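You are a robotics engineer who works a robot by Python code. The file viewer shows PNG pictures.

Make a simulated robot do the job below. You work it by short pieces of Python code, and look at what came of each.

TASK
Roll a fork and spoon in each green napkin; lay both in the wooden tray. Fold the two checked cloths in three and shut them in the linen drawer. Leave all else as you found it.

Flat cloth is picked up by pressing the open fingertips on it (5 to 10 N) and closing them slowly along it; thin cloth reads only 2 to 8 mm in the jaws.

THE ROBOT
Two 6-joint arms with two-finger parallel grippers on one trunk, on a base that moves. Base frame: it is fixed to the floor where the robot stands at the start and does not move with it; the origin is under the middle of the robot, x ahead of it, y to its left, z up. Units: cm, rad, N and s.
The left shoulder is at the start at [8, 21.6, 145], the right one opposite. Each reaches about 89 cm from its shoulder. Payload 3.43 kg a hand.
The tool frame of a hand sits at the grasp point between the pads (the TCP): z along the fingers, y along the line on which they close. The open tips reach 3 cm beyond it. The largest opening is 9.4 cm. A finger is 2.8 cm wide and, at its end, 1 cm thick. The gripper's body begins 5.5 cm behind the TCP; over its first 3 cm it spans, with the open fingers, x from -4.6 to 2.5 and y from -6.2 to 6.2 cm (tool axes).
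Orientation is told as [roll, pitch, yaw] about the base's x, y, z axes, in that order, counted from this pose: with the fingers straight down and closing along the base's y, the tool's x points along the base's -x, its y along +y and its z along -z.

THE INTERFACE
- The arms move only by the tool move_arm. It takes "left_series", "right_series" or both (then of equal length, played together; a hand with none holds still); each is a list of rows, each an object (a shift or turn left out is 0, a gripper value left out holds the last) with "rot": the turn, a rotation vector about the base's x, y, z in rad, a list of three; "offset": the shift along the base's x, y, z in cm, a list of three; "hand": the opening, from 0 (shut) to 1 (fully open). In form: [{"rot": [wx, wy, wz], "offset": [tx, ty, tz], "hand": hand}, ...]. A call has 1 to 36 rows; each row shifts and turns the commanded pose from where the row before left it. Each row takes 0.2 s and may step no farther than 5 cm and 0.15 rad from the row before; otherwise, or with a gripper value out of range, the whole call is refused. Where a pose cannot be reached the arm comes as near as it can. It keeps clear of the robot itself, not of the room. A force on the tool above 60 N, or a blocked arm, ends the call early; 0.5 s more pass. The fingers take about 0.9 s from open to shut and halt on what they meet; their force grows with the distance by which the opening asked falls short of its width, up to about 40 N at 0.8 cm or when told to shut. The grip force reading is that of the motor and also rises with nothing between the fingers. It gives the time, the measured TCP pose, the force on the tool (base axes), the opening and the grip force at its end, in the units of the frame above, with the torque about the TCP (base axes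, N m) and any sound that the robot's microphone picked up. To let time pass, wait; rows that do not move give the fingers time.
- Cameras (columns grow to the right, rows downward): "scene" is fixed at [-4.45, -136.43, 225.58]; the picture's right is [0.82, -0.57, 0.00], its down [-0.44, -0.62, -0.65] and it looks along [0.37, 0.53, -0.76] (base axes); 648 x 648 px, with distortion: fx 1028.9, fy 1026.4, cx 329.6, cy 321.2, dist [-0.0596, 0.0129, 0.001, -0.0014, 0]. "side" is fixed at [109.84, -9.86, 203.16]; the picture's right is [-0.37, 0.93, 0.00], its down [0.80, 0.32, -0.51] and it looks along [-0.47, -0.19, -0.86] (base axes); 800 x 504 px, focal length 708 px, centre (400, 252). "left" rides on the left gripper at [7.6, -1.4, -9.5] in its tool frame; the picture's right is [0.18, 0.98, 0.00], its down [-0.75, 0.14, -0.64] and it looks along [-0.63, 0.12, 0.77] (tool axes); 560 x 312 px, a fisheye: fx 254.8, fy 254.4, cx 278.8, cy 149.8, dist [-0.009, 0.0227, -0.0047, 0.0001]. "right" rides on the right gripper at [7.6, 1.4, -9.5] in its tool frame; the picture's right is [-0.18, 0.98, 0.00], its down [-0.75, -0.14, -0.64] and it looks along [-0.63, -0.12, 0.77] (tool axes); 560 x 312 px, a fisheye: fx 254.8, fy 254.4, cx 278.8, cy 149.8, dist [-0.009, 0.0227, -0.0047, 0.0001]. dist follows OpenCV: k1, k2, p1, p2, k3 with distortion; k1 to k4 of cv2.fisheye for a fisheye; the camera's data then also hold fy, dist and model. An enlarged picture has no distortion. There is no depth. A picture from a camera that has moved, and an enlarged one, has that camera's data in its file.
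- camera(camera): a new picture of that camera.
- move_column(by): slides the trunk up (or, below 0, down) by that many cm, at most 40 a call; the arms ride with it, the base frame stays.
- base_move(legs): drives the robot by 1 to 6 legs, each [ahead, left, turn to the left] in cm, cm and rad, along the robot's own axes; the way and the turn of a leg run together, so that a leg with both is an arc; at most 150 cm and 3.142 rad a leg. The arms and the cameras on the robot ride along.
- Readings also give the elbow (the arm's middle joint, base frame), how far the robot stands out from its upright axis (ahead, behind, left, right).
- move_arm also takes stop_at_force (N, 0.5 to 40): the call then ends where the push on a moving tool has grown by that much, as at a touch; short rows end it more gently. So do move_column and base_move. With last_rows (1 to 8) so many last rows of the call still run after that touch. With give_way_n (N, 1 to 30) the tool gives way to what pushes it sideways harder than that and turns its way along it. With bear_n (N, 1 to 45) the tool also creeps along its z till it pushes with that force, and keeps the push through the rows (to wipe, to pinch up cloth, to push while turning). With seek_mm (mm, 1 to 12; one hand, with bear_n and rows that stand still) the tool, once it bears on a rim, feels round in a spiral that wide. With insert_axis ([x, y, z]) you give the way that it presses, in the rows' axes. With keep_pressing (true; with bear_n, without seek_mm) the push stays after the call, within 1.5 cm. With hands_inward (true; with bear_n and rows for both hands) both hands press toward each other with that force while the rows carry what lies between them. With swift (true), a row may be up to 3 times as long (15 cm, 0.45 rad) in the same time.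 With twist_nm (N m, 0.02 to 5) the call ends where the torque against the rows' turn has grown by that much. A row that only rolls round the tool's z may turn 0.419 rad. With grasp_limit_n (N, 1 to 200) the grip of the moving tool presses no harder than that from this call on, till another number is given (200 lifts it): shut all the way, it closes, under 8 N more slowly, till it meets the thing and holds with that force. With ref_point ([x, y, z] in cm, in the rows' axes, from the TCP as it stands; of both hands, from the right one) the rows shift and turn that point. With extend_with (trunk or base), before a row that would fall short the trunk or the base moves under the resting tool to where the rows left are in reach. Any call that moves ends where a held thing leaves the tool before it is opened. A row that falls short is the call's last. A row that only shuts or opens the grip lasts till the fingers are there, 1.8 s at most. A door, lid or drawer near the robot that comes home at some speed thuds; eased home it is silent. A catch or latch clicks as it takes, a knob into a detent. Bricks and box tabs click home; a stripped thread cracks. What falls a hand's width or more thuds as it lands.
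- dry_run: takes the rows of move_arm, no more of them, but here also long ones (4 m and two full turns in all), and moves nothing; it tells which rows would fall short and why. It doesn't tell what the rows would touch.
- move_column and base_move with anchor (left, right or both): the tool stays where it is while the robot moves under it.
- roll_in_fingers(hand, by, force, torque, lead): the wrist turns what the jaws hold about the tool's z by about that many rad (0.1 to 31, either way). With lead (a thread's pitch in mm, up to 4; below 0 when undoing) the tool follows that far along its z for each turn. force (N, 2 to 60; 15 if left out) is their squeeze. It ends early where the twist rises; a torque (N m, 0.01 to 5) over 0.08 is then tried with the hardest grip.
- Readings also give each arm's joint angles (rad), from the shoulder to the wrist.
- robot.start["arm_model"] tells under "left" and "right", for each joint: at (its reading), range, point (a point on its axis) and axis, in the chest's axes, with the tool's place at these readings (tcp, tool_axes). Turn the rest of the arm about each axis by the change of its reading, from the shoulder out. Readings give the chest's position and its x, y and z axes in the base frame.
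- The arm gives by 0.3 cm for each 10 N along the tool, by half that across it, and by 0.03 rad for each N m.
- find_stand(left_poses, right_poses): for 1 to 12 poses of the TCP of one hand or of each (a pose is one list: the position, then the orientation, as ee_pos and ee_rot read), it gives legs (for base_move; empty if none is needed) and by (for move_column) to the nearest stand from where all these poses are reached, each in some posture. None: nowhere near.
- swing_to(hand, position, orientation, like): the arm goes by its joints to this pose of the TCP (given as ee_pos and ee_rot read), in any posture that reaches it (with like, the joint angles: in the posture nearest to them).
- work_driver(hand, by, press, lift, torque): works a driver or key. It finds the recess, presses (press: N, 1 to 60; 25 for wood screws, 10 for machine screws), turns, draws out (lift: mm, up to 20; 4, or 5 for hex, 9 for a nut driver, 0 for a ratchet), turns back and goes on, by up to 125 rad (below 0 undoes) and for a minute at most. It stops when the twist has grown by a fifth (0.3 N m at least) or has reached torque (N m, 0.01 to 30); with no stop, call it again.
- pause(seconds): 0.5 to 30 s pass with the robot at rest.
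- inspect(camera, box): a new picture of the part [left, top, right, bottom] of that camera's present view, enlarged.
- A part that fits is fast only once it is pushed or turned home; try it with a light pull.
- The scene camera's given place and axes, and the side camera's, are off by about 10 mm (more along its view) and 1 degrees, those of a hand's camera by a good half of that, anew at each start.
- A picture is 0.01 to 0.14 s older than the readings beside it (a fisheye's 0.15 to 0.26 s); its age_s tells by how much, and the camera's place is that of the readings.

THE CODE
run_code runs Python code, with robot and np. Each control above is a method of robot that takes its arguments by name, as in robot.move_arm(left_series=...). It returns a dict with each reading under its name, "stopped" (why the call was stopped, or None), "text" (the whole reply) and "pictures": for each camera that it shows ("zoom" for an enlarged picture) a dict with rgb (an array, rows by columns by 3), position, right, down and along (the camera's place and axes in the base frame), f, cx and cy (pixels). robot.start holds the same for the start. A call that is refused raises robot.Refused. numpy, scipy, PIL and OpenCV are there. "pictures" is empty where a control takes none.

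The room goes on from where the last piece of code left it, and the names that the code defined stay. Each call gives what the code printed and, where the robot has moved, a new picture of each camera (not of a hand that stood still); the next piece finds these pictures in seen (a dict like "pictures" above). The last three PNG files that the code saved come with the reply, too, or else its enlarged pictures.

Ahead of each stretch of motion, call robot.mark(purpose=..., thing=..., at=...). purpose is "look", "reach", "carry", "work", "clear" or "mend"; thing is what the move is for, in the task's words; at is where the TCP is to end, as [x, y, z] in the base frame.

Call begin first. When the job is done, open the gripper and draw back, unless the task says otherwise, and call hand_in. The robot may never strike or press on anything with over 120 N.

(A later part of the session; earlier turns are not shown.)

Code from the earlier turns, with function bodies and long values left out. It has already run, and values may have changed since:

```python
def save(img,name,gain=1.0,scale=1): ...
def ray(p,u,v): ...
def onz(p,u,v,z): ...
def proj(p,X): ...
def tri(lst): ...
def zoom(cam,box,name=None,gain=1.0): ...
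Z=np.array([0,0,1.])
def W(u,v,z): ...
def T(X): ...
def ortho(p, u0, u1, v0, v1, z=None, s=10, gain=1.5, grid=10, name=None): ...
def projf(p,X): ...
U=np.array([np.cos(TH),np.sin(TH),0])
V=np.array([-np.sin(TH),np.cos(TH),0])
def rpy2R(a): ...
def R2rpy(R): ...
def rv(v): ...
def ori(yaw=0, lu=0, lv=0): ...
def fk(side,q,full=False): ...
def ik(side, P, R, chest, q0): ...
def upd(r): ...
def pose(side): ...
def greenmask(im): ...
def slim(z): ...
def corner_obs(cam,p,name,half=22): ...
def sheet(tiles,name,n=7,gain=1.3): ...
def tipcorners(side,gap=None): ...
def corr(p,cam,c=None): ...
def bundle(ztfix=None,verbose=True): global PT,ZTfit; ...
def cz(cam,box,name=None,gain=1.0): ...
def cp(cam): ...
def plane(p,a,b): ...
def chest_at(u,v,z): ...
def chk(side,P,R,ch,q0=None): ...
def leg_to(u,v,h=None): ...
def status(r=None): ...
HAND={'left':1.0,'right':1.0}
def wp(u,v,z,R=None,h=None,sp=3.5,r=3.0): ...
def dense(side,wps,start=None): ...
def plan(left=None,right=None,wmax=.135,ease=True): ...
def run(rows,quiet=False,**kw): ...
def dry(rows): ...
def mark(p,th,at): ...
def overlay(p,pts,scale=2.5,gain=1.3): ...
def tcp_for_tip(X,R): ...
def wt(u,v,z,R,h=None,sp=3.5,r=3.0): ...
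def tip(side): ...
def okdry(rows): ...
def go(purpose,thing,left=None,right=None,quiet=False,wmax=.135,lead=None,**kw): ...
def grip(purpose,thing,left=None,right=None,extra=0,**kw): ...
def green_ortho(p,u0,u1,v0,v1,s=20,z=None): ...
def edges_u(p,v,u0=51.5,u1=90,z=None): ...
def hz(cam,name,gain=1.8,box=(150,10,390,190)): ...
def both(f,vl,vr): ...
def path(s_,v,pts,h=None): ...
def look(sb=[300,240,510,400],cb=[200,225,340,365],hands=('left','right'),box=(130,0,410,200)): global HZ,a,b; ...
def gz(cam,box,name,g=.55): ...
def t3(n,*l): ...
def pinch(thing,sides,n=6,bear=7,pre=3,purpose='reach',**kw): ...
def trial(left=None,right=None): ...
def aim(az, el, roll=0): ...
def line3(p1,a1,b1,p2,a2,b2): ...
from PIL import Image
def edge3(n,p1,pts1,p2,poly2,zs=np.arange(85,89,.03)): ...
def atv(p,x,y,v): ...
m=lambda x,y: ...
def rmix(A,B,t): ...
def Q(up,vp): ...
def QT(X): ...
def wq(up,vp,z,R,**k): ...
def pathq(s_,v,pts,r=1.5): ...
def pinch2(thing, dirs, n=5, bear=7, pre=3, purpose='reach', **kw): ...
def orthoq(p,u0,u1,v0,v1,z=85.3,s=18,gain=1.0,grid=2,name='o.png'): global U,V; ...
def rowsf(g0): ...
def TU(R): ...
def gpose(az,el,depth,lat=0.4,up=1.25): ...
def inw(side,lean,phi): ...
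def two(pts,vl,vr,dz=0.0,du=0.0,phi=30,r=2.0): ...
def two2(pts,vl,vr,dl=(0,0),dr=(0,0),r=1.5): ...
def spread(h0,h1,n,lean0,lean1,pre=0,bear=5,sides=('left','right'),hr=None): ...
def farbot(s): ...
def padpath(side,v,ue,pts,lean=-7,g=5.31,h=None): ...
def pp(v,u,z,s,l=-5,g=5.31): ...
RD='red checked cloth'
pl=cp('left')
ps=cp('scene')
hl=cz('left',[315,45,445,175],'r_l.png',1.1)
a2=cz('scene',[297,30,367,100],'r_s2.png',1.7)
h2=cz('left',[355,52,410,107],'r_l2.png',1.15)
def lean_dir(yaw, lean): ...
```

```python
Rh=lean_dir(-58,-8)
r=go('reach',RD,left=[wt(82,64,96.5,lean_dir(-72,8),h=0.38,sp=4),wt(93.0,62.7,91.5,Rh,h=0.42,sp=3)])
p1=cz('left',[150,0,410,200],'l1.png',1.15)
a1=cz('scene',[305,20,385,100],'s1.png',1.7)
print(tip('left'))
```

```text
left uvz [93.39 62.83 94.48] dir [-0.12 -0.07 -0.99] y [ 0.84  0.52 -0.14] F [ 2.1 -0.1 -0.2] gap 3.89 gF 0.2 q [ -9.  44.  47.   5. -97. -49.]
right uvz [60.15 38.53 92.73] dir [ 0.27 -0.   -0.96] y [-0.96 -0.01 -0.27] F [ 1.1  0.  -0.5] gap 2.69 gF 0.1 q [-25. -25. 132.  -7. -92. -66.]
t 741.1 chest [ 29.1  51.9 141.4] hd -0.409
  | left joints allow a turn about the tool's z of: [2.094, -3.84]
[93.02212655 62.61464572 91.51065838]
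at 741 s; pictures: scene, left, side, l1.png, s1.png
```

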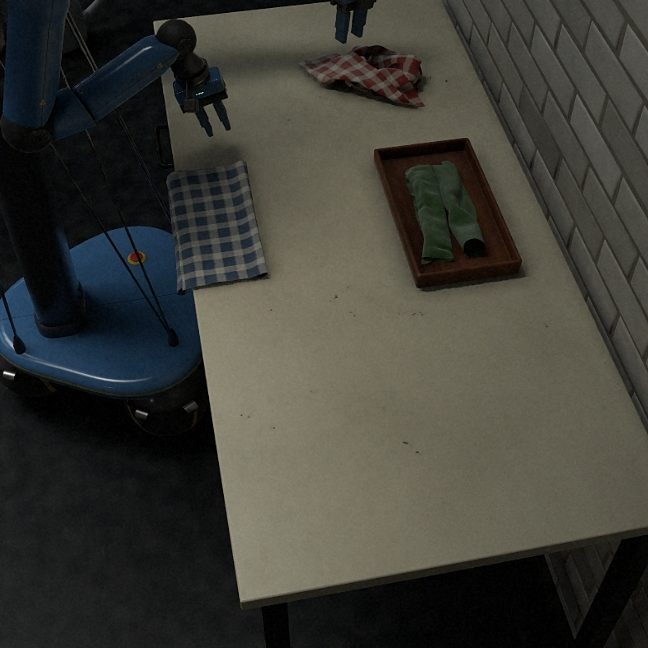

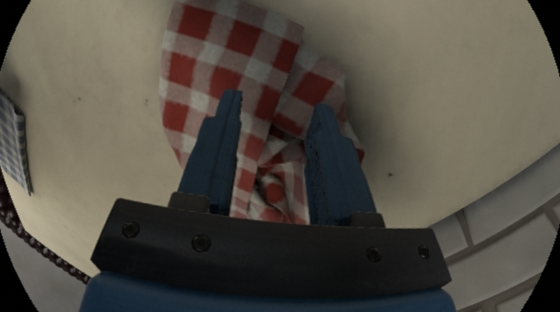

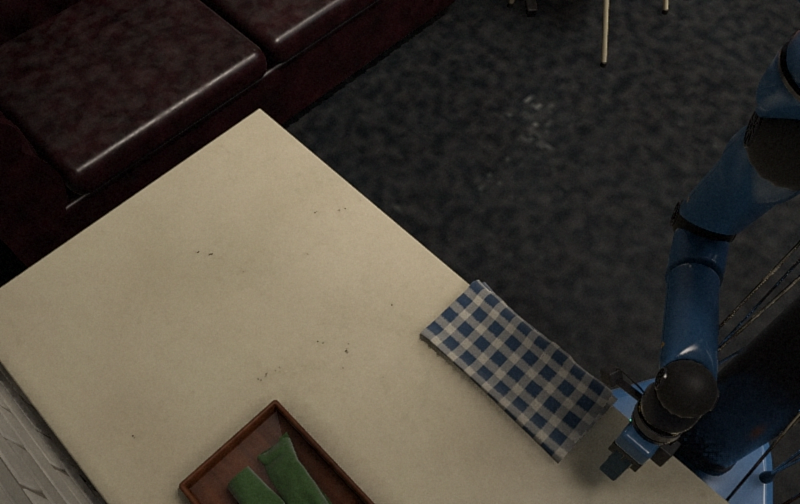

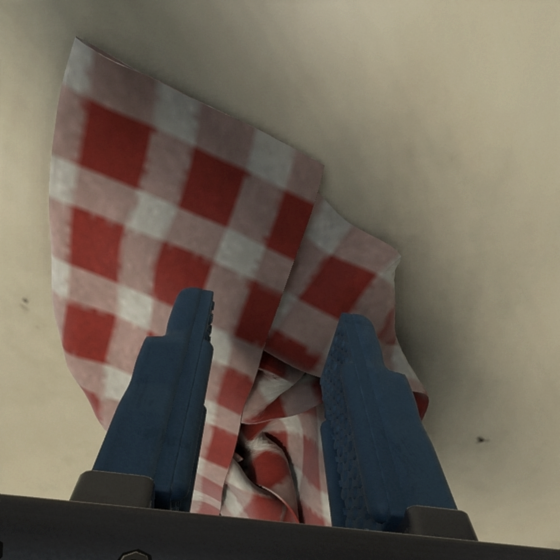

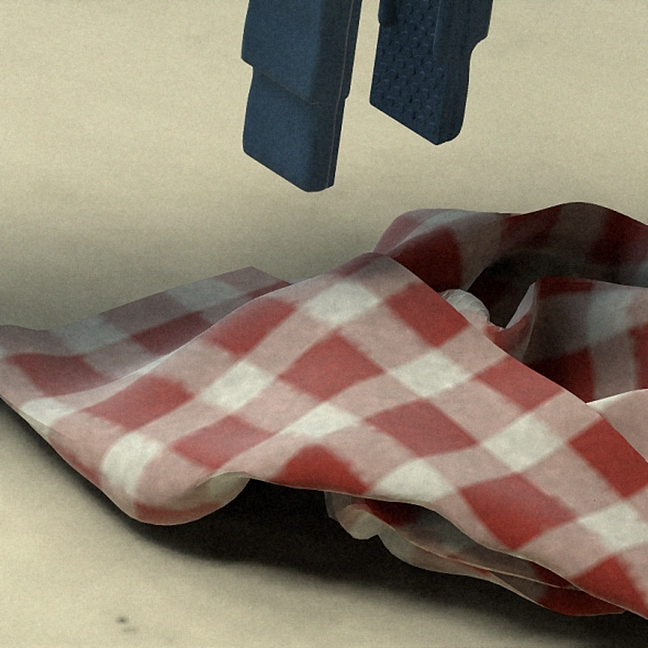

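```python
p2=cz('left',[235,15,355,145],'l2.png',1.5)
save(h2['rgb'],'r_l2.png',1.15); save(hl['rgb'],'r_l.png',1.15)
```

```text
at 741 s; pictures: l2.png, r_l2.png, r_l.png
```

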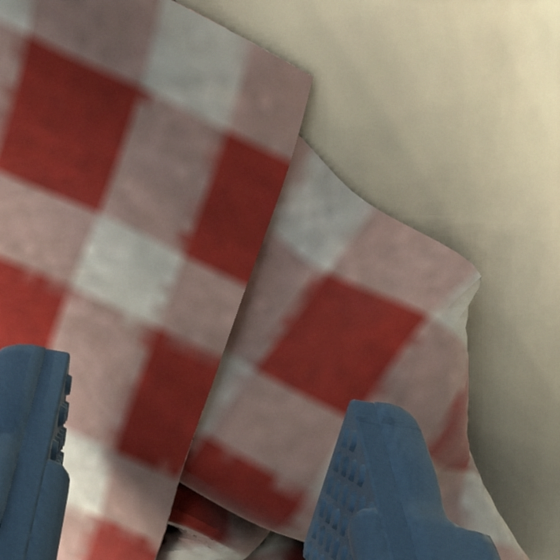

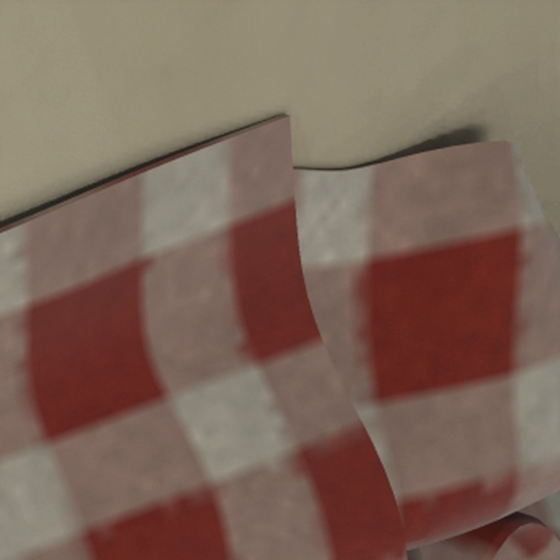

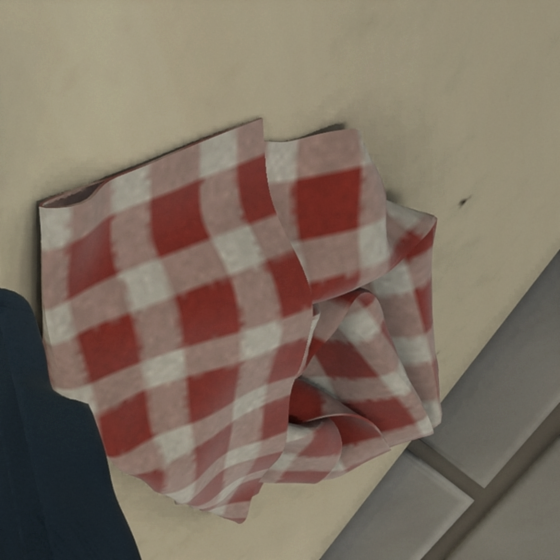

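```python
t3('corner',(p2,312,72),(h2,290,116))
t3('hem1.7',(p2,289,163),(h2,296,202))
t3('hem4.0',(p2,249,285),(h2,321,342))
t3('hem5.6',(p2,222,356),(h2,362,423))
t3('hem7.9',(p2,181,473),(hl,314,305))
t3('in1.2@1.7',(p2,228,135),(h2,232,222))
t3('in1.2@4.0',(p2,186,255),(h2,255,362))
t3('in1.2@5.6',(p2,160,328),(h2,305,445))
t3('in2.9@1.7',(p2,138,95),(h2,144,260))
t3('in2.9@4.0',(p2,100,211),(h2,168,398))
t3('in2.9@5.6',(p2,69,291),(h2,213,485))
t3('in5.2@1.7',(p2,30,38),(h2,28,305))
t3('low a',(p2,331,273),(h2,372,262))
t3('low b',(p2,428,317),(h2,521,231))
t3('low c',(p2,257,369),(h2,376,402))
t3('low d',(p2,377,208),(h2,376,164))
t3('low e',(p2,479,275),(h2,512,142))
t3('low f',(p2,210,440),(h2,400,505))
```

```text
corner [91.2 66.2 84.8] [0.01, 0.01]
hem1.7 [92.  65.  85.1] [0.02, 0.02]
hem4.0 [92.8 63.1 86.1] [0.04, 0.04]
hem5.6 [93.2 62.2 87.3] [0.01, 0.01]
hem7.9 [93.9 60.6 88.8] [0.03, 0.03]
in1.2@1.7 [90.8 64.5 85. ] [0.06, 0.06]
in1.2@4.0 [91.6 62.7 86. ] [0.01, 0.01]
in1.2@5.6 [92.  61.8 87.3] [0.03, 0.03]
in2.9@1.7 [89.2 63.9 85. ] [0.08, 0.08]
in2.9@4.0 [89.9 62.1 86. ] [0.01, 0.01]
in2.9@5.6 [90.4 61.1 87.2] [0.04, 0.04]
in5.2@1.7 [87.2 63.2 85. ] [0.05, 0.05]
low a [93.9 64.2 85.5] [0.03, 0.03]
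low b [95.4 65.2 86.7] [0.02, 0.02]
low c [94.  62.3 86.8] [0.01, 0.01]
low d [93.8 65.5 84.8] [0.01, 0.01]
low e [95.9 66.2 85.5] [0.01, 0.01]
low f [94.  61.1 88.1] [0.04, 0.04]
at 741 s; pictures: none, as the robot has not moved
```

```python
a3=cz('scene',[372,58,432,118],'s3.png',1.8)
a4=cz('scene',[335,40,395,100],'s4.png',1.8)
p3=cz('left',[215,100,335,220],'l3.png',1.6)
print(robot.start['arm_model']['left'].keys() if isinstance(robot.start['arm_model']['left'],dict) else None)
am=robot.start['arm_model']['left']
print(str(am)[:1500])
```

```text
dict_keys(['at', 'range', 'point', 'axis', 'slides', 'tcp', 'tool_axes'])
{'at': [-0.63495, 0.36512, 0.0, 1.63904, 0.0, -2.00399, 0.63513], 'range': [[-1.8675, 1.8675], [-1.15192, 2.16421], [0.0, 0.0], [0.03491, 2.56563], [-2.86234, 2.86234], [-2.00713, 2.00713], [-3.00197, 3.00197]], 'point': [[7.97, 21.58, 10.21], [7.98, 21.58, 0.02], [11.1, 19.27, -10.14], [21.18, 11.85, -32.51], [29.86, 5.46, -31.6], [45.64, -6.17, -22.53], [45.64, -6.17, -29.53]], 'axis': [[-0.0002, 0.0001, 1.0], [-0.5931, -0.8051, 0.0], [0.0, 0.0, 0.0], [-0.5931, -0.8051, 0.0], [-0.7306, 0.5383, -0.4201], [-0.5931, -0.8051, 0.0], [-0.0003, 0.0002, 1.0]], 'slides': [False, False, False, False, False, False, False], 'tcp': [45.64, -6.17, -43.03], 'tool_axes': [[-1.0, -0.0001, -0.0003], [-0.0001, 1.0, -0.0002], [0.0003, -0.0002, -1.0]]}
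at 741 s; pictures: s3.png, s4.png, l3.png
```

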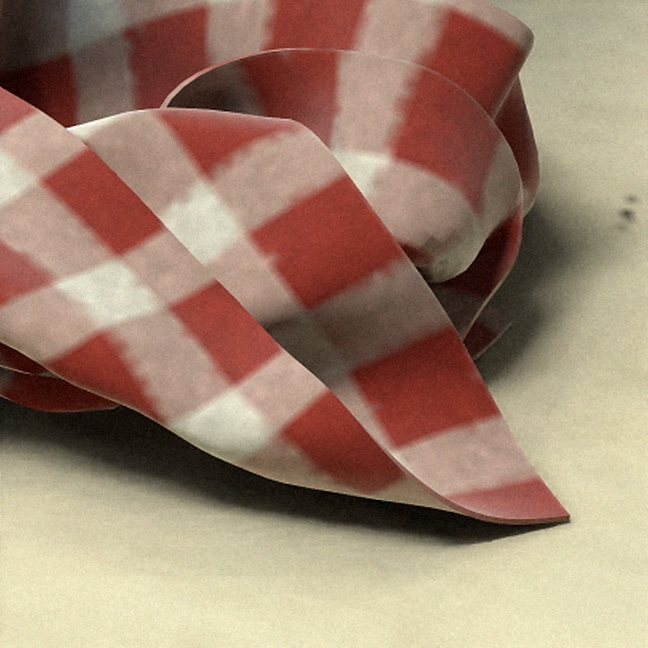

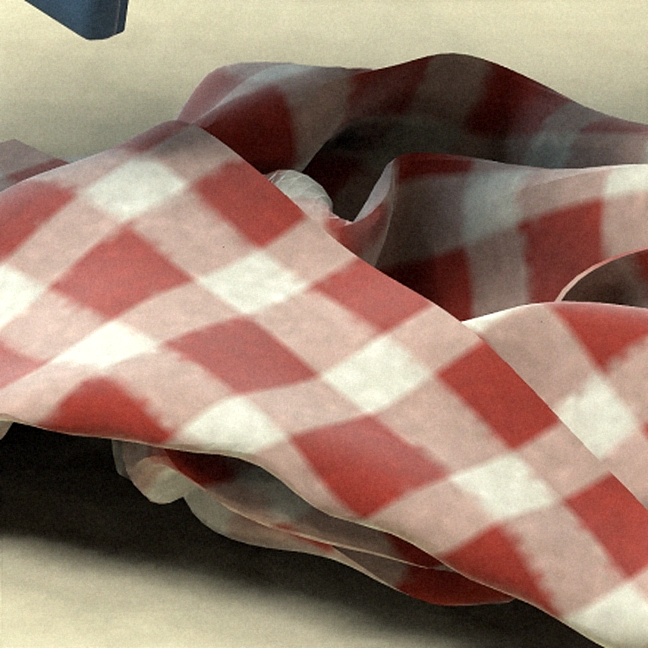

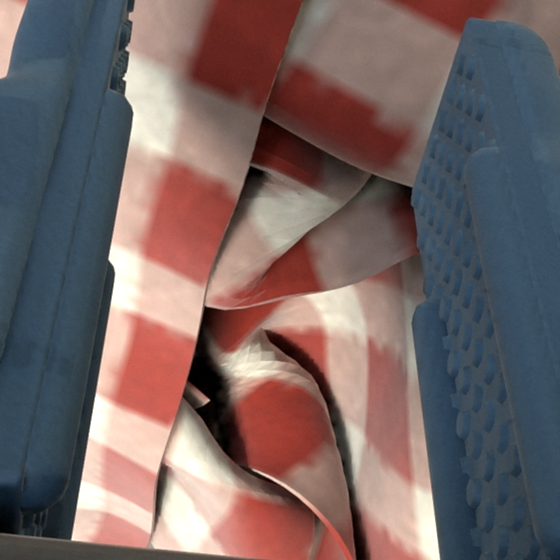

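```python
pr=cp('right'); 
print(projf(pr,W(106,43.5,85.5)))
save(pr['rgb'],'pr.png',1.3)
x,y=projf(pr,W(101,48,86.5))[0]
bx=[int(x-30),int(y-30),int(x+30),int(y+30)]
print(bx)
q1=cz('right',bx,'q1.png',1.3)
save(np.array(Image.fromarray(hl['rgb'][380:560,150:330]).resize((720,720),Image.BICUBIC)),'hlc.png',1.3)
```

```text
[[ 58.2103589  131.96402735]]
[47, 125, 107, 185]
at 741 s; pictures: pr.png, q1.png, hlc.png
```

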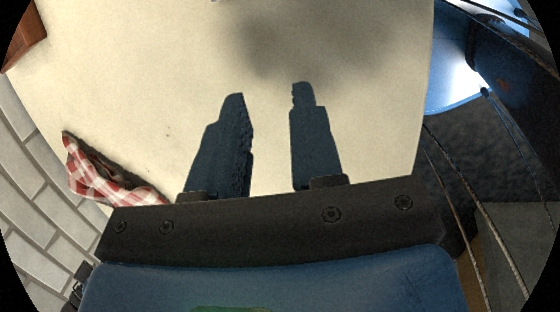

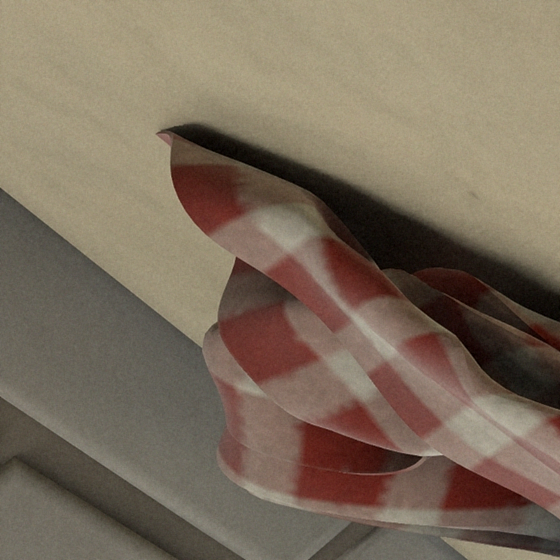

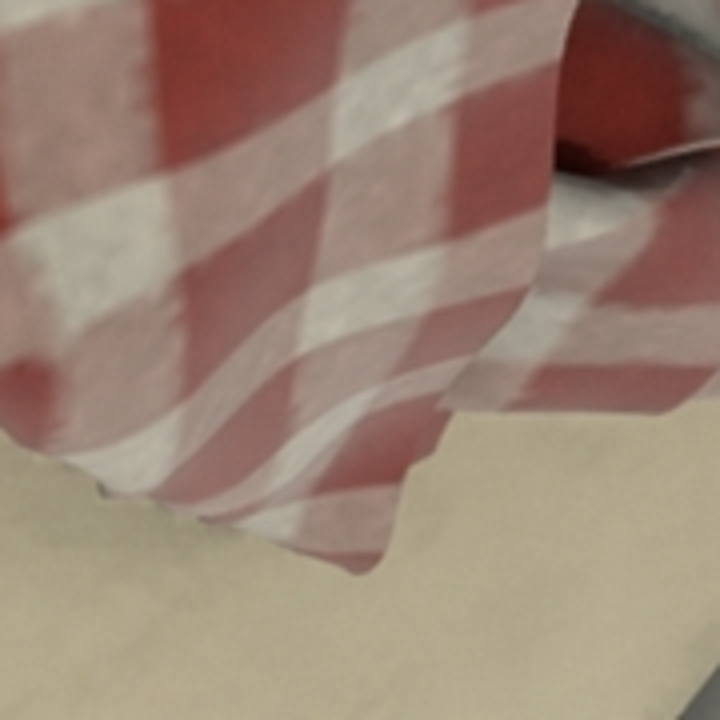

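```python
t3('tip',(a3,570,519),(q1,157,133))
t3('hemB dark7 end',(a3,393,465),(q1,171,168))
t3('hemB dark7 start',(a3,327,388),(q1,205,232))
t3('hemB dark6 end',(a3,277,345),(q1,240,257))
t3('hemB dark6 start',(a3,216,280),(q1,298,300))
t3('hemB dark5 end',(a3,163,220),(q1,340,345))
t3('long dark 2 start',(a3,402,245),(q1,218,320))
t3('long dark 2 end',(a3,345,175),(q1,228,362))
for n,(x,y) in dict(tip=(570,519),e=(470,515),l1=(533,468),l2=(502,417),l3=(452,327)).items():
    print(n,[T(onz(a3,x,y,z)).round(1) for z in (85.1,86,87)])
```

```text
tip [106.3  43.8  84.9] [0.01, 0.01]
hemB dark7 end [102.4  43.8  86.7] [0.1, 0.1]
hemB dark7 start [101.4  45.4  87.6] [0.07, 0.07]
hemB dark6 end [100.6  46.2  87.9] [0.25, 0.25]
hemB dark6 start [99.7 47.9 88.2] [0.43, 0.43]
hemB dark5 end [98.9 49.4 88.6] [0.5, 0.5]
long dark 2 start [103.7  48.4  88.5] [0.15, 0.15]
long dark 2 end [102.6  49.2  89.5] [0.3, 0.3]
tip [array([106.2,  43.5,  85.1]), array([105.8,  42.4,  86. ]), array([105.4,  41.2,  87. ])]
e [array([104.2,  44. ,  85.1]), array([103.9,  42.9,  86. ]), array([103.5,  41.7,  87. ])]
l1 [array([105.8,  45.2,  85.1]), array([105.5,  44.1,  86. ]), array([105.1,  42.9,  87. ])]
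l2 [array([105.6,  47. ,  85.1]), array([105.3,  45.9,  86. ]), array([104.9,  44.6,  87. ])]
l3 [array([105.3,  50.1,  85.1]), array([105. ,  48.9,  86. ]), array([104.6,  47.7,  87. ])]
at 741 s; pictures: none, as the robot has not moved
```

```python
def Ruvz(x,y,z):
    M=np.column_stack([x,y,z]); B=np.column_stack([U,V,Z]); return B@M
cc=np.array([0.925,0.38,0]); dd=np.array([0.38,-0.925,0]); al=np.radians(24); be=np.radians(15)
nn=-dd*np.sin(al)+np.array([0,0,np.cos(al)]); hh=dd*np.cos(al)+np.array([0,0,np.sin(al)])
yt=cc*np.cos(be)-nn*np.sin(be); zt=-nn*np.cos(be)-cc*np.sin(be); xt=np.cross(yt,zt)
Rs=Ruvz(xt,yt,zt); print(TU(Rs).round(2))
Hm=np.array([93.12,62.4,87.1])
def sw(c,n,g=3.89,h=None,sp=1.0,r=0.5,s=0):
    P=Hm+c*cc+n*nn+s*hh-g/2*yt
    return wt(*P,Rs,h=h,sp=sp,r=r)
Pb=Hm+0.45*cc-1.3*nn; print(Pb, Pb[2]-1.4*np.sin(al))
print(trial(left=[sw(0.5,1.8,sp=1.5),sw(0.45,-1.3,sp=0.7)]))
```

```text
[[-0.35  0.85 -0.41]
 [ 0.93  0.27 -0.24]
 [-0.09 -0.46 -0.88]]
[93.7371779  62.08189919 85.91239091] 85.34295960475849
(9, 'every row is in reach')
at 741 s; pictures: scene, side
```

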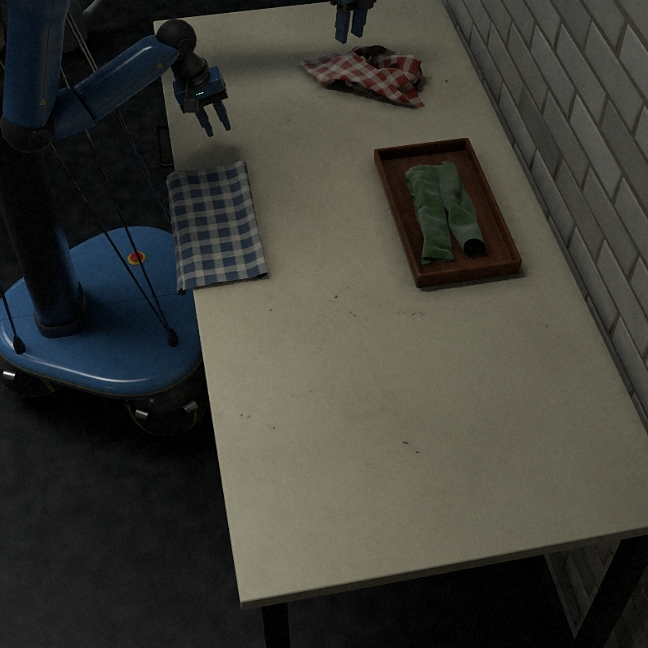

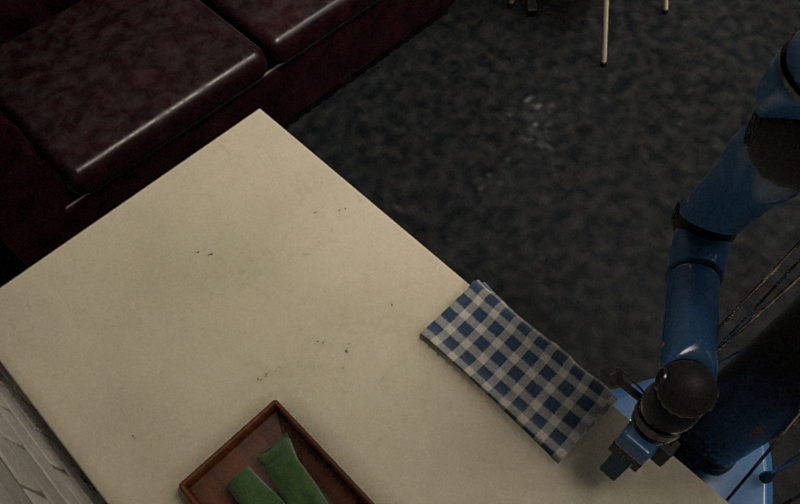

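```python
r=go('reach',RD,left=[sw(0.55,1.8,sp=1.5),sw(0.5,-1.25,sp=0.7)])
p4=cz('left',[190,20,370,170],'l4.png',1.5)
a4=cz('scene',[305,30,375,100],'s4.png',1.8)
```

```text
left uvz [92.1  63.   89.08] dir [-0.08 -0.46 -0.88] y [ 0.93  0.27 -0.23] F [-1.   0.6  0.3] gap 3.89 gF 0.0 q [ -1.  40.  40.  28. -86. -73.]
right uvz [60.13 38.53 92.74] dir [ 0.27 -0.   -0.96] y [-0.96 -0.01 -0.27] F [ 1.7 -0.4 -0.8] gap 2.69 gF 0.0 q [-25. -25. 132.  -7. -92. -66.]
t 743.3 chest [ 29.1  51.9 141.4] hd -0.409
  | left joints allow a turn about the tool's z of: [1.571, -4.189]
at 743 s; pictures: scene, left, side, l4.png, s4.png
```

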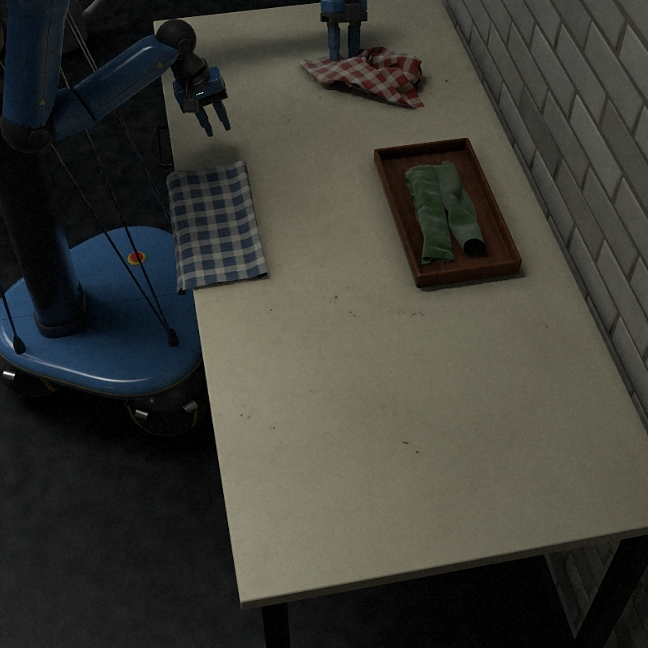

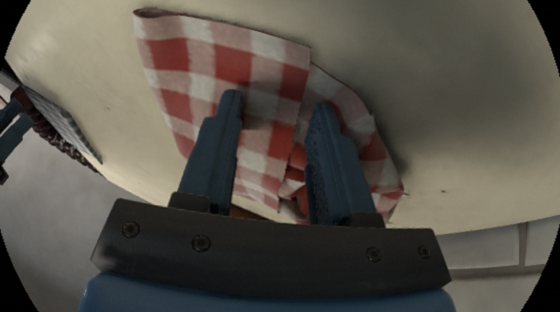

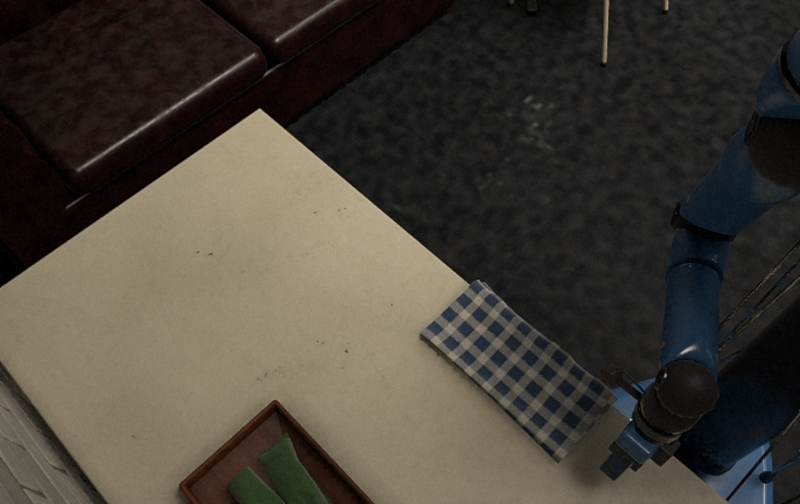

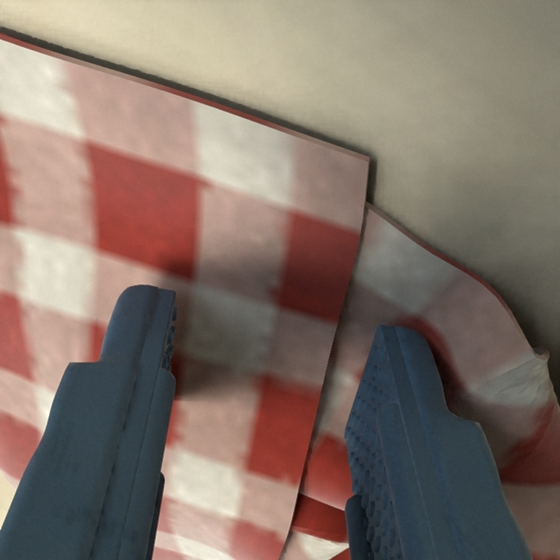

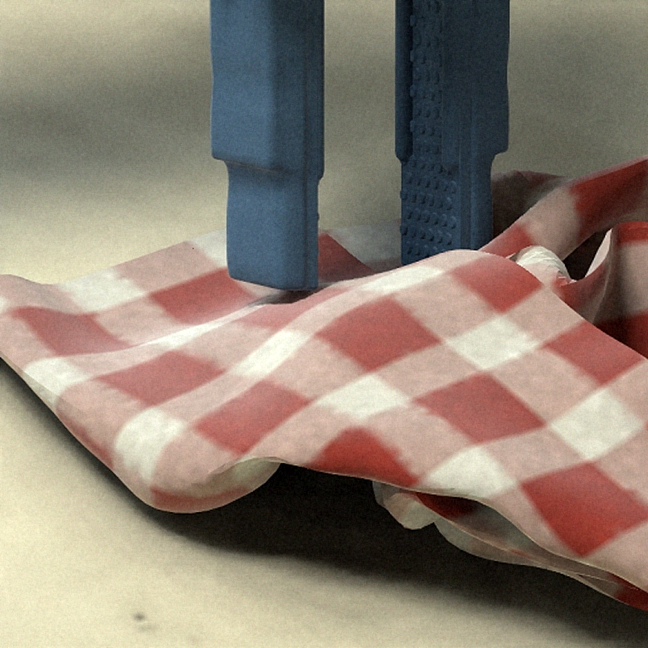

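```python
def ray(p,x,y):
    A=T(onz(p,x,y,80.0)); B=T(onz(p,x,y,90.0)); return A,(B-A)/10
def chain(p,pts,lens,z0):
    A,d=ray(p,*pts[0]); P=A+d*(z0-80); out=[P]
    for (x,y),L in zip(pts[1:],lens):
        A,d=ray(p,x,y); zs=np.arange(84.9,93,0.02); Q=A+np.outer(zs-80,d); e=np.linalg.norm(Q-out[-1],axis=1)-L
        idx=[i for i in range(len(zs)-1) if e[i]*e[i+1]<=0] or [int(np.argmin(abs(e)))]
        print([Q[i].round(2) for i in idx], 'min',e.min().round(2))
        out.append(Q[idx[-1]])
    return np.array(out)
print(T(onz(p4,369,157,85.0)))
ch=chain(p4,[(369,157),(360,232),(338,322),(323,388),(304,478)],[1.5,2.3,1.6,2.3],85.0)
t3('crest',(p4,290,500),(a4,470,250))
t3('in2.9@1.7',(p4,199,180),(a4,232,265))
t3('in5.2@1.7',(p4,88,143),(a4,148,292))
P,R=pose('left') if isinstance(pose('left'),tuple) else (None,None)
tp=tip('left'); Rt=TU(R)
print(Rt.round(2))
for s in (-1.4,0,1.4): 
    Q=tp+3.89/2*yt+s*xt; print(s,Q.round(2),projf(p4,W(*Q)))
```

```text
Traceback (most recent call last):
  File "code285", line 2, in ray
    A=T(onz(p,x,y,80.0)); B=T(onz(p,x,y,90.0)); return A,(B-A)/10
        ~~~^^^^^^^^^^^^
  File "code2", line 22, in onz
    o,d=ray(p,u,v); return o+d*(z-o[2])/d[2]
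        ~~~^^^^^^^
  File "code285", line 2, in ray
    A=T(onz(p,x,y,80.0)); B=T(onz(p,x,y,90.0)); return A,(B-A)/10
        ~~~^^^^^^^^^^^^
  File "code2", line 22, in onz
    o,d=ray(p,u,v); return o+d*(z-o[2])/d[2]
        ~~~^^^^^^^
RecursionError: maximum recursion depth exceeded
at 743 s; pictures: none, as the robot has not moved
```

```python
import cv2
print({k:(v if k!='rgb' else None) for k,v in p4.items()}); print([k for k in pl], pl.get('model'), ps.get('model'))
def ray(p,u,v):
    fx=p['f']; fy=p.get('fy',fx) or fx
    K=np.array([[fx,0,p['cx']],[0,fy,p['cy']],[0,0,1.0]]); dist=p.get('dist')
    if dist is not None and len(dist) and np.any(dist):
        pt=np.array([[[u,v]]],float)
        if 'fish' in str(p.get('model','')).lower(): xy=cv2.fisheye.undistortPoints(pt,K,np.array(dist[:4],float))[0,0]
        else: xy=cv2.undistortPoints(pt,K,np.array(dist,float))[0,0]
    else: xy=np.array([(u-p['cx'])/fx,(v-p['cy'])/fy])
    d=xy[0]*np.array(p['right'])+xy[1]*np.array(p['down'])+np.array(p['along'])
    return np.array(p['position'],float),d/np.linalg.norm(d)
for p in (p4,pl,ps,a4):
    X=W(92,63,86); x,y=projf(p,X)[0]; print(T(onz(p,x,y,86)).round(3))
t3('corner',(p2,312,72),(h2,290,116))
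def zray(p,x,y):
    A=T(onz(p,x,y,80.0)); B=T(onz(p,x,y,90.0)); return A,(B-A)/10
def chain(p,pts,lens,z0):
    A,d=zray(p,*pts[0]); P=A+d*(z0-80); out=[P]
    for (x,y),L in zip(pts[1:],lens):
        A,d=zray(p,x,y); zs=np.arange(84.9,93,0.02); Q=A+np.outer(zs-80,d); e=np.linalg.norm(Q-out[-1],axis=1)-L
        idx=[i for i in range(len(zs)-1) if e[i]*e[i+1]<=0] or [int(np.argmin(abs(e)))]
        print([Q[i].round(2) for i in idx], 'min',e.min().round(2))
        out.append(Q[idx[-1]])
    return np.array(out)
print(T(onz(p4,369,157,85.0)))
ch_=chain(p4,[(369,157),(360,232),(338,322),(323,388),(304,478)],[1.5,2.3,1.6,2.3],85.0)
t3('crest',(p4,290,500),(a4,470,250))
t3('in2.9@1.7',(p4,199,180),(a4,232,265))
t3('in5.2@1.7',(p4,88,143),(a4,148,292))
tp=tip('left')
for s in (-1.4,0,1.4): 
    Q=tp+3.89/2*yt+s*xt; print(s,Q.round(2),projf(p4,W(*Q)))
```

```text
{'position': array([110.88995561,  31.20446327,  94.21759912]), 'right': array([ 0.95325485,  0.04677331, -0.29844823]), 'down': array([ 0.28656078, -0.4524188 ,  0.84440657]), 'along': array([-0.09559807, -0.89060587, -0.44472716]), 'f': 687.8, 'cx': 275.8, 'cy': 453.7, 'age_s': 0.215, 'rgb': None}
['position', 'right', 'down', 'along', 'f', 'cx', 'cy', 'fy', 'dist', 'model', 'age_s', 'rgb'] fisheye radial
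[92.    62.998 86.   ]
[91.995 63.002 86.   ]
[92.005 63.002 86.   ]
[92.005 63.002 86.   ]
corner [91.2 66.2 84.8] [0.01, 0.01]
[91.10623672 65.90476439 85.        ]
[array([91.81, 64.57, 85.06]), array([91.38, 65.88, 86.46])] min -0.37
[array([92.25, 63.74, 86.36]), array([91.3 , 66.49, 88.66])] min -0.94
[array([91.92, 65.01, 88.64]), array([91.16, 67.14, 90.1 ])] min -0.74
[array([92.08, 65.02, 90.12]), array([90.75, 68.51, 91.88])] min -1.29
crest [94.1 59.6 88.1] [0.13, 0.13]
in2.9@1.7 [89.1 63.9 85.4] [0.08, 0.08]
in5.2@1.7 [87.  63.2 85.4] [0.08, 0.08]
-1.4 [94.15 60.96 86.54] [[343.8138285  429.00920079]]
0 [93.67 62.14 85.97] [[360.45845084 377.03903524]]
1.4 [93.18 63.32 85.4 ] [[379.30397049 318.19692054]]
at 743 s; pictures: none, as the robot has not moved
```

```python
def chain2(p,pts,lens,z0):
    A,d=zray(p,*pts[0]); out=[A+d*(z0-80)]
    for (x,y),L in zip(pts[1:],lens):
        A,d=zray(p,x,y); zs=np.arange(84.7,93,0.02); Q=A+np.outer(zs-80,d); e=np.linalg.norm(Q-out[-1],axis=1)-L
        idx=[i for i in range(len(zs)-1) if e[i]*e[i+1]<=0] or [int(np.argmin(abs(e)))]
        out.append(Q[idx[0]])
    return np.array(out)
print(chain2(p4,[(369,157),(360,232),(338,322),(323,388),(304,478)],[1.6,2.3,1.65,2.3],85.3).round(2))
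p5=cz('left',[270,80,340,170],'l5.png',1.7)
a5=cz('scene',[325,42,365,82],'s5.png',2.0)
```

```text
[[91.04 66.14 85.3 ]
 [91.77 64.7  85.2 ]
 [92.66 62.57 85.38]
 [93.31 61.16 86.  ]
 [94.18 59.47 87.32]]
at 743 s; pictures: l5.png, s5.png
```

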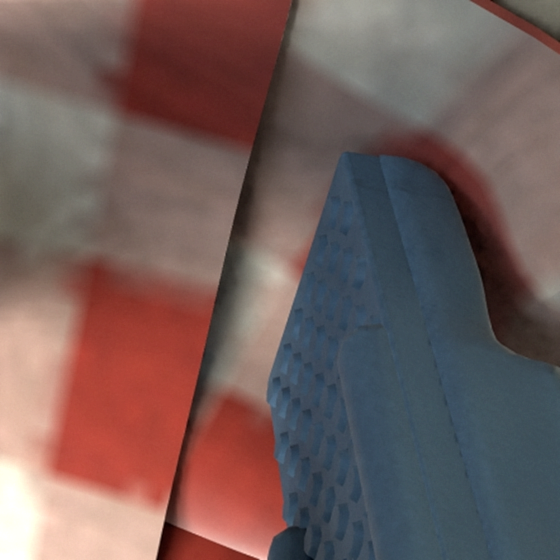

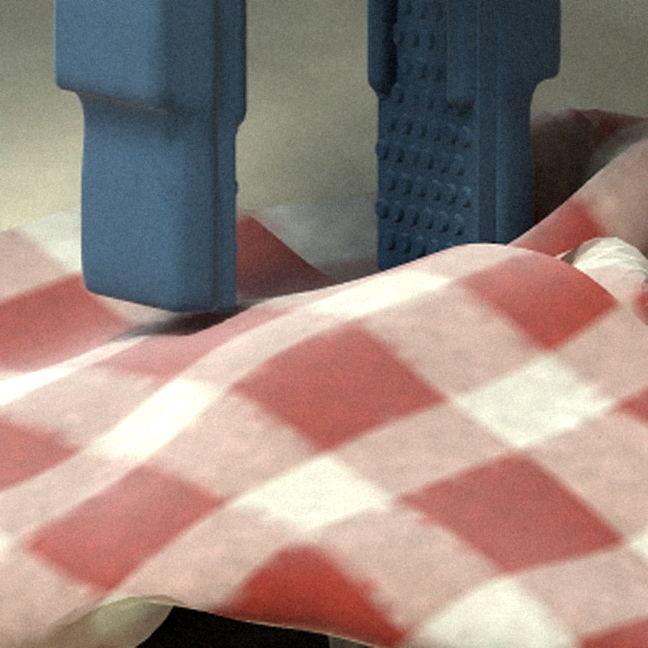

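```python
def frame(al,be):
    al=np.radians(al); be=np.radians(be)
    n=-dd*np.sin(al)+np.array([0,0,np.cos(al)]); y=cc*np.cos(be)-n*np.sin(be); z=-n*np.cos(be)-cc*np.sin(be); x=np.cross(y,z)
    return x,y,z
def sw2(low,al,be,g=3.89,h=None,sp=0.5,r=0.3):
    x,y,z=frame(al,be); P=np.array(low)-1.4*x-g/2*y
    return wt(*P,Ruvz(x,y,z),h=h,sp=sp,r=r)
L0=np.array([93.18,63.32,85.4])
L1=L0+0.4*dd+[0,0,-0.13]
r=go('reach',RD,left=[sw2(L1,9,15,sp=0.4),sw2(L1-1.15*cc,9,15,sp=0.35)])
p5=cz('left',[230,40,370,170],'l5.png',1.6)
a5=cz('scene',[320,38,370,88],'s5.png',2.0)
```

```text
left uvz [91.65 61.29 88.98] dir [-0.18 -0.24 -0.95] y [ 0.91  0.33 -0.25] F [1.8 2.  3.1] gap 3.89 gF 0.0 q [ -7.  46.  32.  15. -87. -64.]
right uvz [60.11 38.52 92.75] dir [ 0.27 -0.   -0.96] y [-0.96 -0.01 -0.27] F [ 0.7 -0.9 -0.2] gap 2.69 gF 0.0 q [-25. -25. 132.  -6. -92. -66.]
t 745.1 chest [ 29.   51.9 141.4] hd -0.409
  | left joints allow a turn about the tool's z of: [1.745, -4.014]
at 745 s; pictures: scene, left, side, l5.png, s5.png
```

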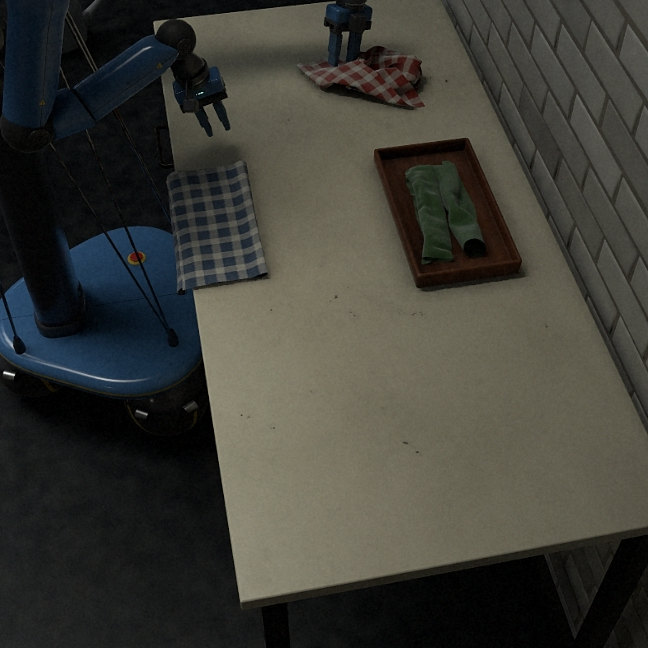

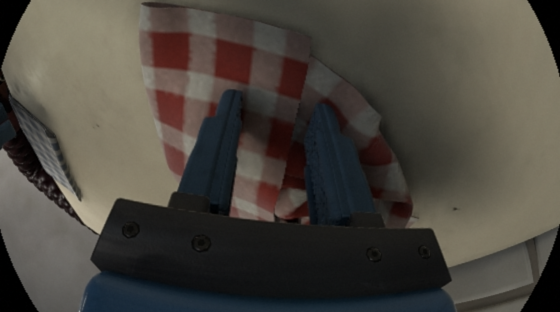

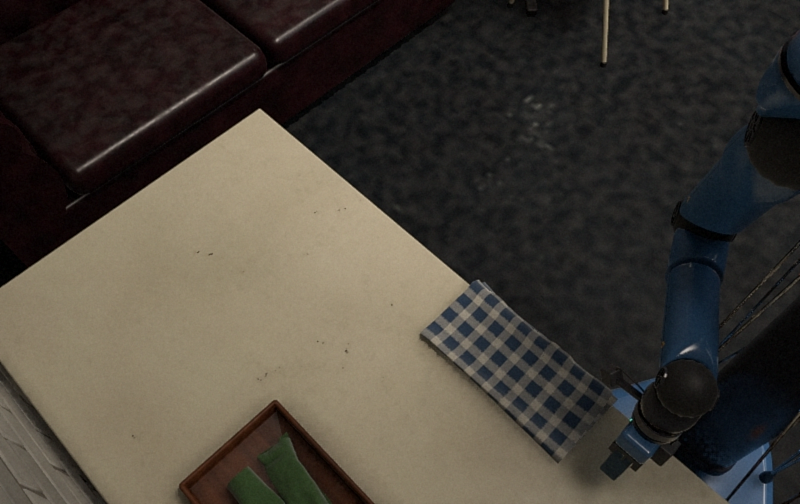

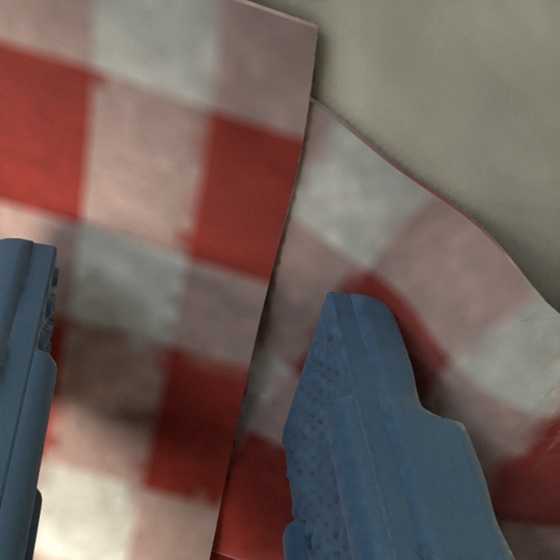

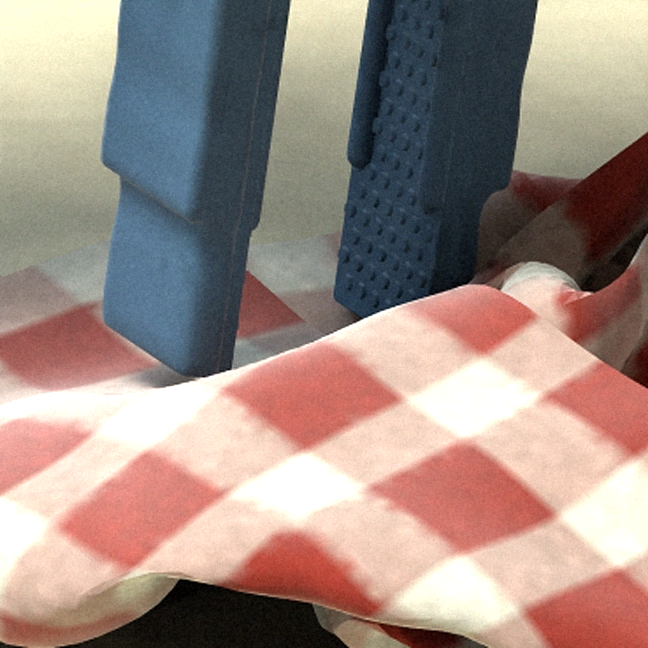

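```python
from scipy.spatial.transform import Rotation as Rot_
def tcp_of(low,al,be,g):
    x,y,z=frame(al,be); P=np.array(low)-1.4*x-g/2*y-3*z
    return W(*P),Ruvz(x,y,z)
L2=L1-1.15*cc
seq=[(15,3.89),(12.5,3.89),(10,3.89)]+[(10,3.89*(1-i/10)) for i in range(1,11)]
rows=[]; Pp,Rp=tcp_of(L2,9,*seq[0])
for be_,g_ in seq[1:]:
    P_,R_=tcp_of(L2,9,be_,g_)
    rows.append({'offset':list(map(float,P_-Pp)),'rot':list(map(float,Rot_.from_matrix(R_@Rp.T).as_rotvec())),'hand':float(max(0,0.42*g_/3.89))})
    Pp,Rp=P_,R_
rows+=[{'hand':0.0}]*2
robot.mark(purpose='reach',thing=RD,at=list(map(float,Pp)))
r=upd(robot.move_arm(left_series=rows,grasp_limit_n=18)); HAND['left']=0.0
status(r)
p5=cz('left',[210,30,350,160],'l5.png',1.6)
a5=cz('scene',[315,35,375,95],'s5.png',1.9)
```

```text
left uvz [93.07 61.82 88.65] dir [-0.1  -0.21 -0.97] y [ 0.92  0.35 -0.17] F [-0.4  0.7  4.6] gap 0.48 gF 15.2 q [ -8.  46.  32.  13. -83. -63.]
right uvz [60.07 38.53 92.75] dir [ 0.27 -0.   -0.96] y [-0.96 -0.01 -0.27] F [ 0.8 -0.8 -0.2] gap 2.69 gF 0.1 q [-25. -25. 132.  -7. -92. -66.]
t 748.1 chest [ 29.   51.9 141.4] hd -0.409
  | left_mean force: [-0.12, 0.59, 4.41]
  | right_mean force: [0.42, -1.01, -0.26]
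  | left joints allow a turn about the tool's z of: [1.745, -4.014]
at 748 s; pictures: scene, left, side, l5.png, s5.png
```

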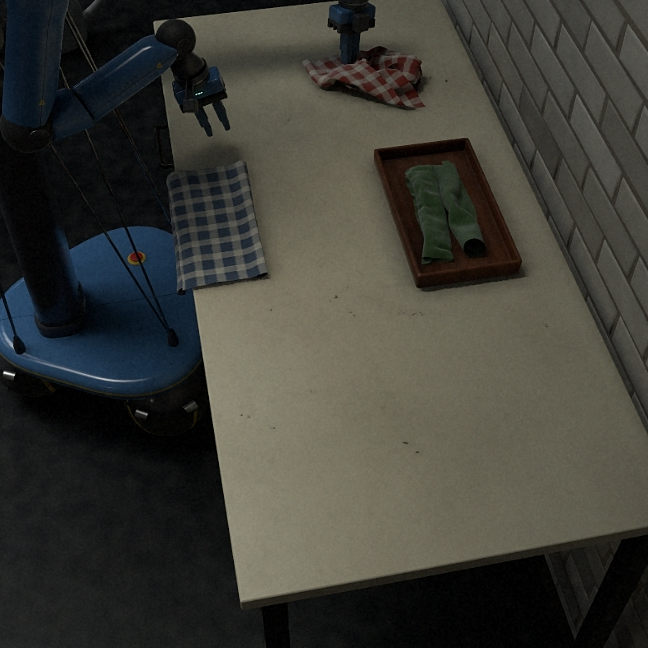

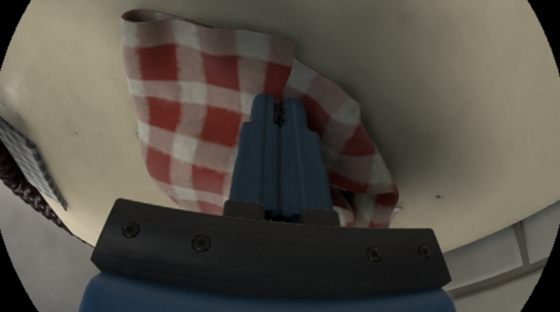

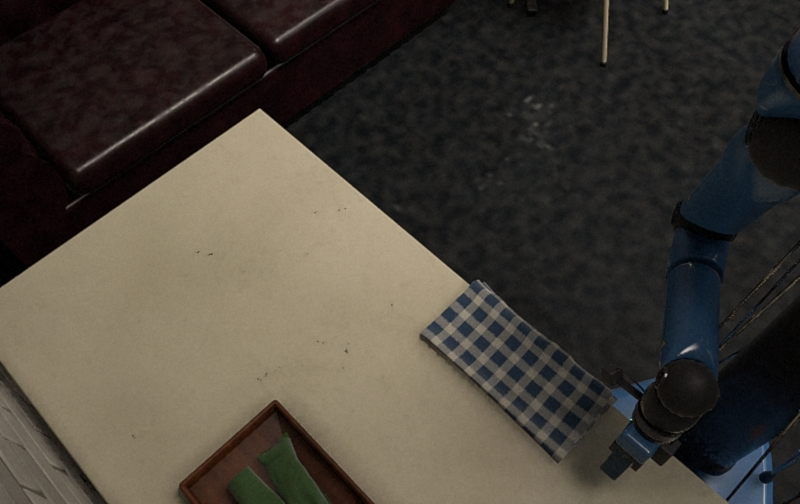

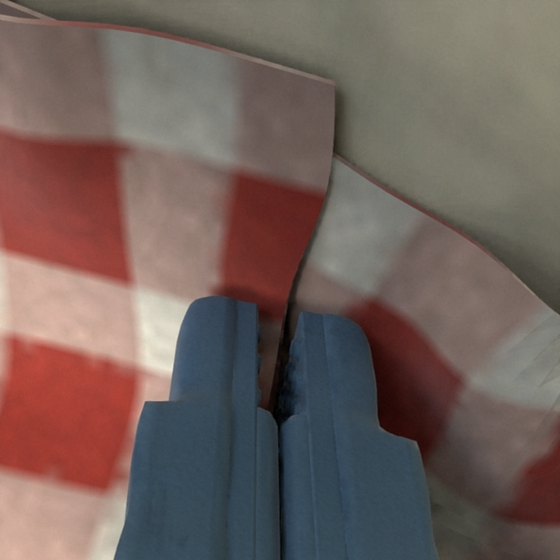

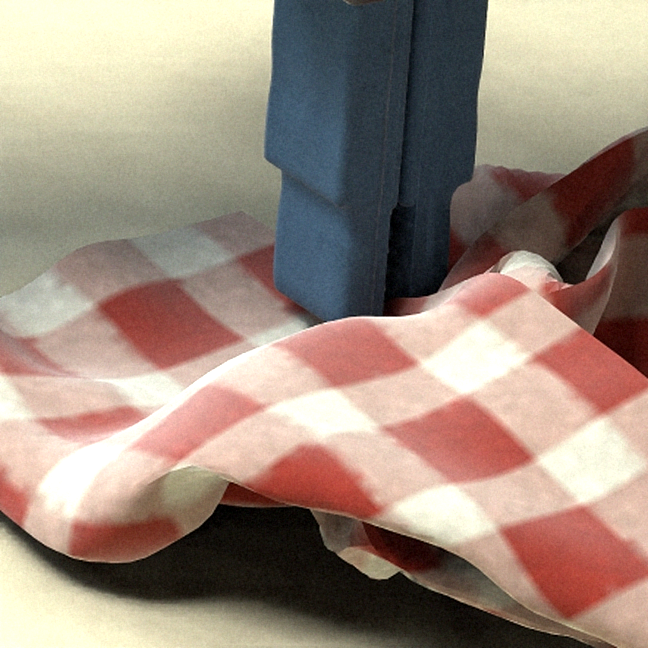

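```python
r=go('carry',RD,left=[wt(92.3,61.2,88.0,lean_dir(-70,0),sp=1.0),wt(91.5,61.5,92.5,lean_dir(-76,12),sp=2)])
p5=cz('left',[190,20,370,170],'l5.png',1.5)
a5=cz('scene',[295,10,395,110],'s5.png',1.8)
```

```text
left uvz [90.95 61.38 95.25] dir [ 0.2   0.05 -0.98] y [0.95 0.23 0.21] F [ 0.8  1.2 -0.5] gap 0.18 gF 15.9 q [-15.  27.  77.  -6. -94. -62.]
right uvz [60.15 38.53 92.74] dir [ 0.27 -0.   -0.96] y [-0.96 -0.01 -0.27] F [ 0.9  0.1 -0.1] gap 2.69 gF 0.1 q [-25. -25. 132.  -6. -92. -66.]
t 749.8 chest [ 29.1  51.9 141.4] hd -0.409
  | left joints allow a turn about the tool's z of: [1.92, -4.014]
at 750 s; pictures: scene, left, side, l5.png, s5.png
```

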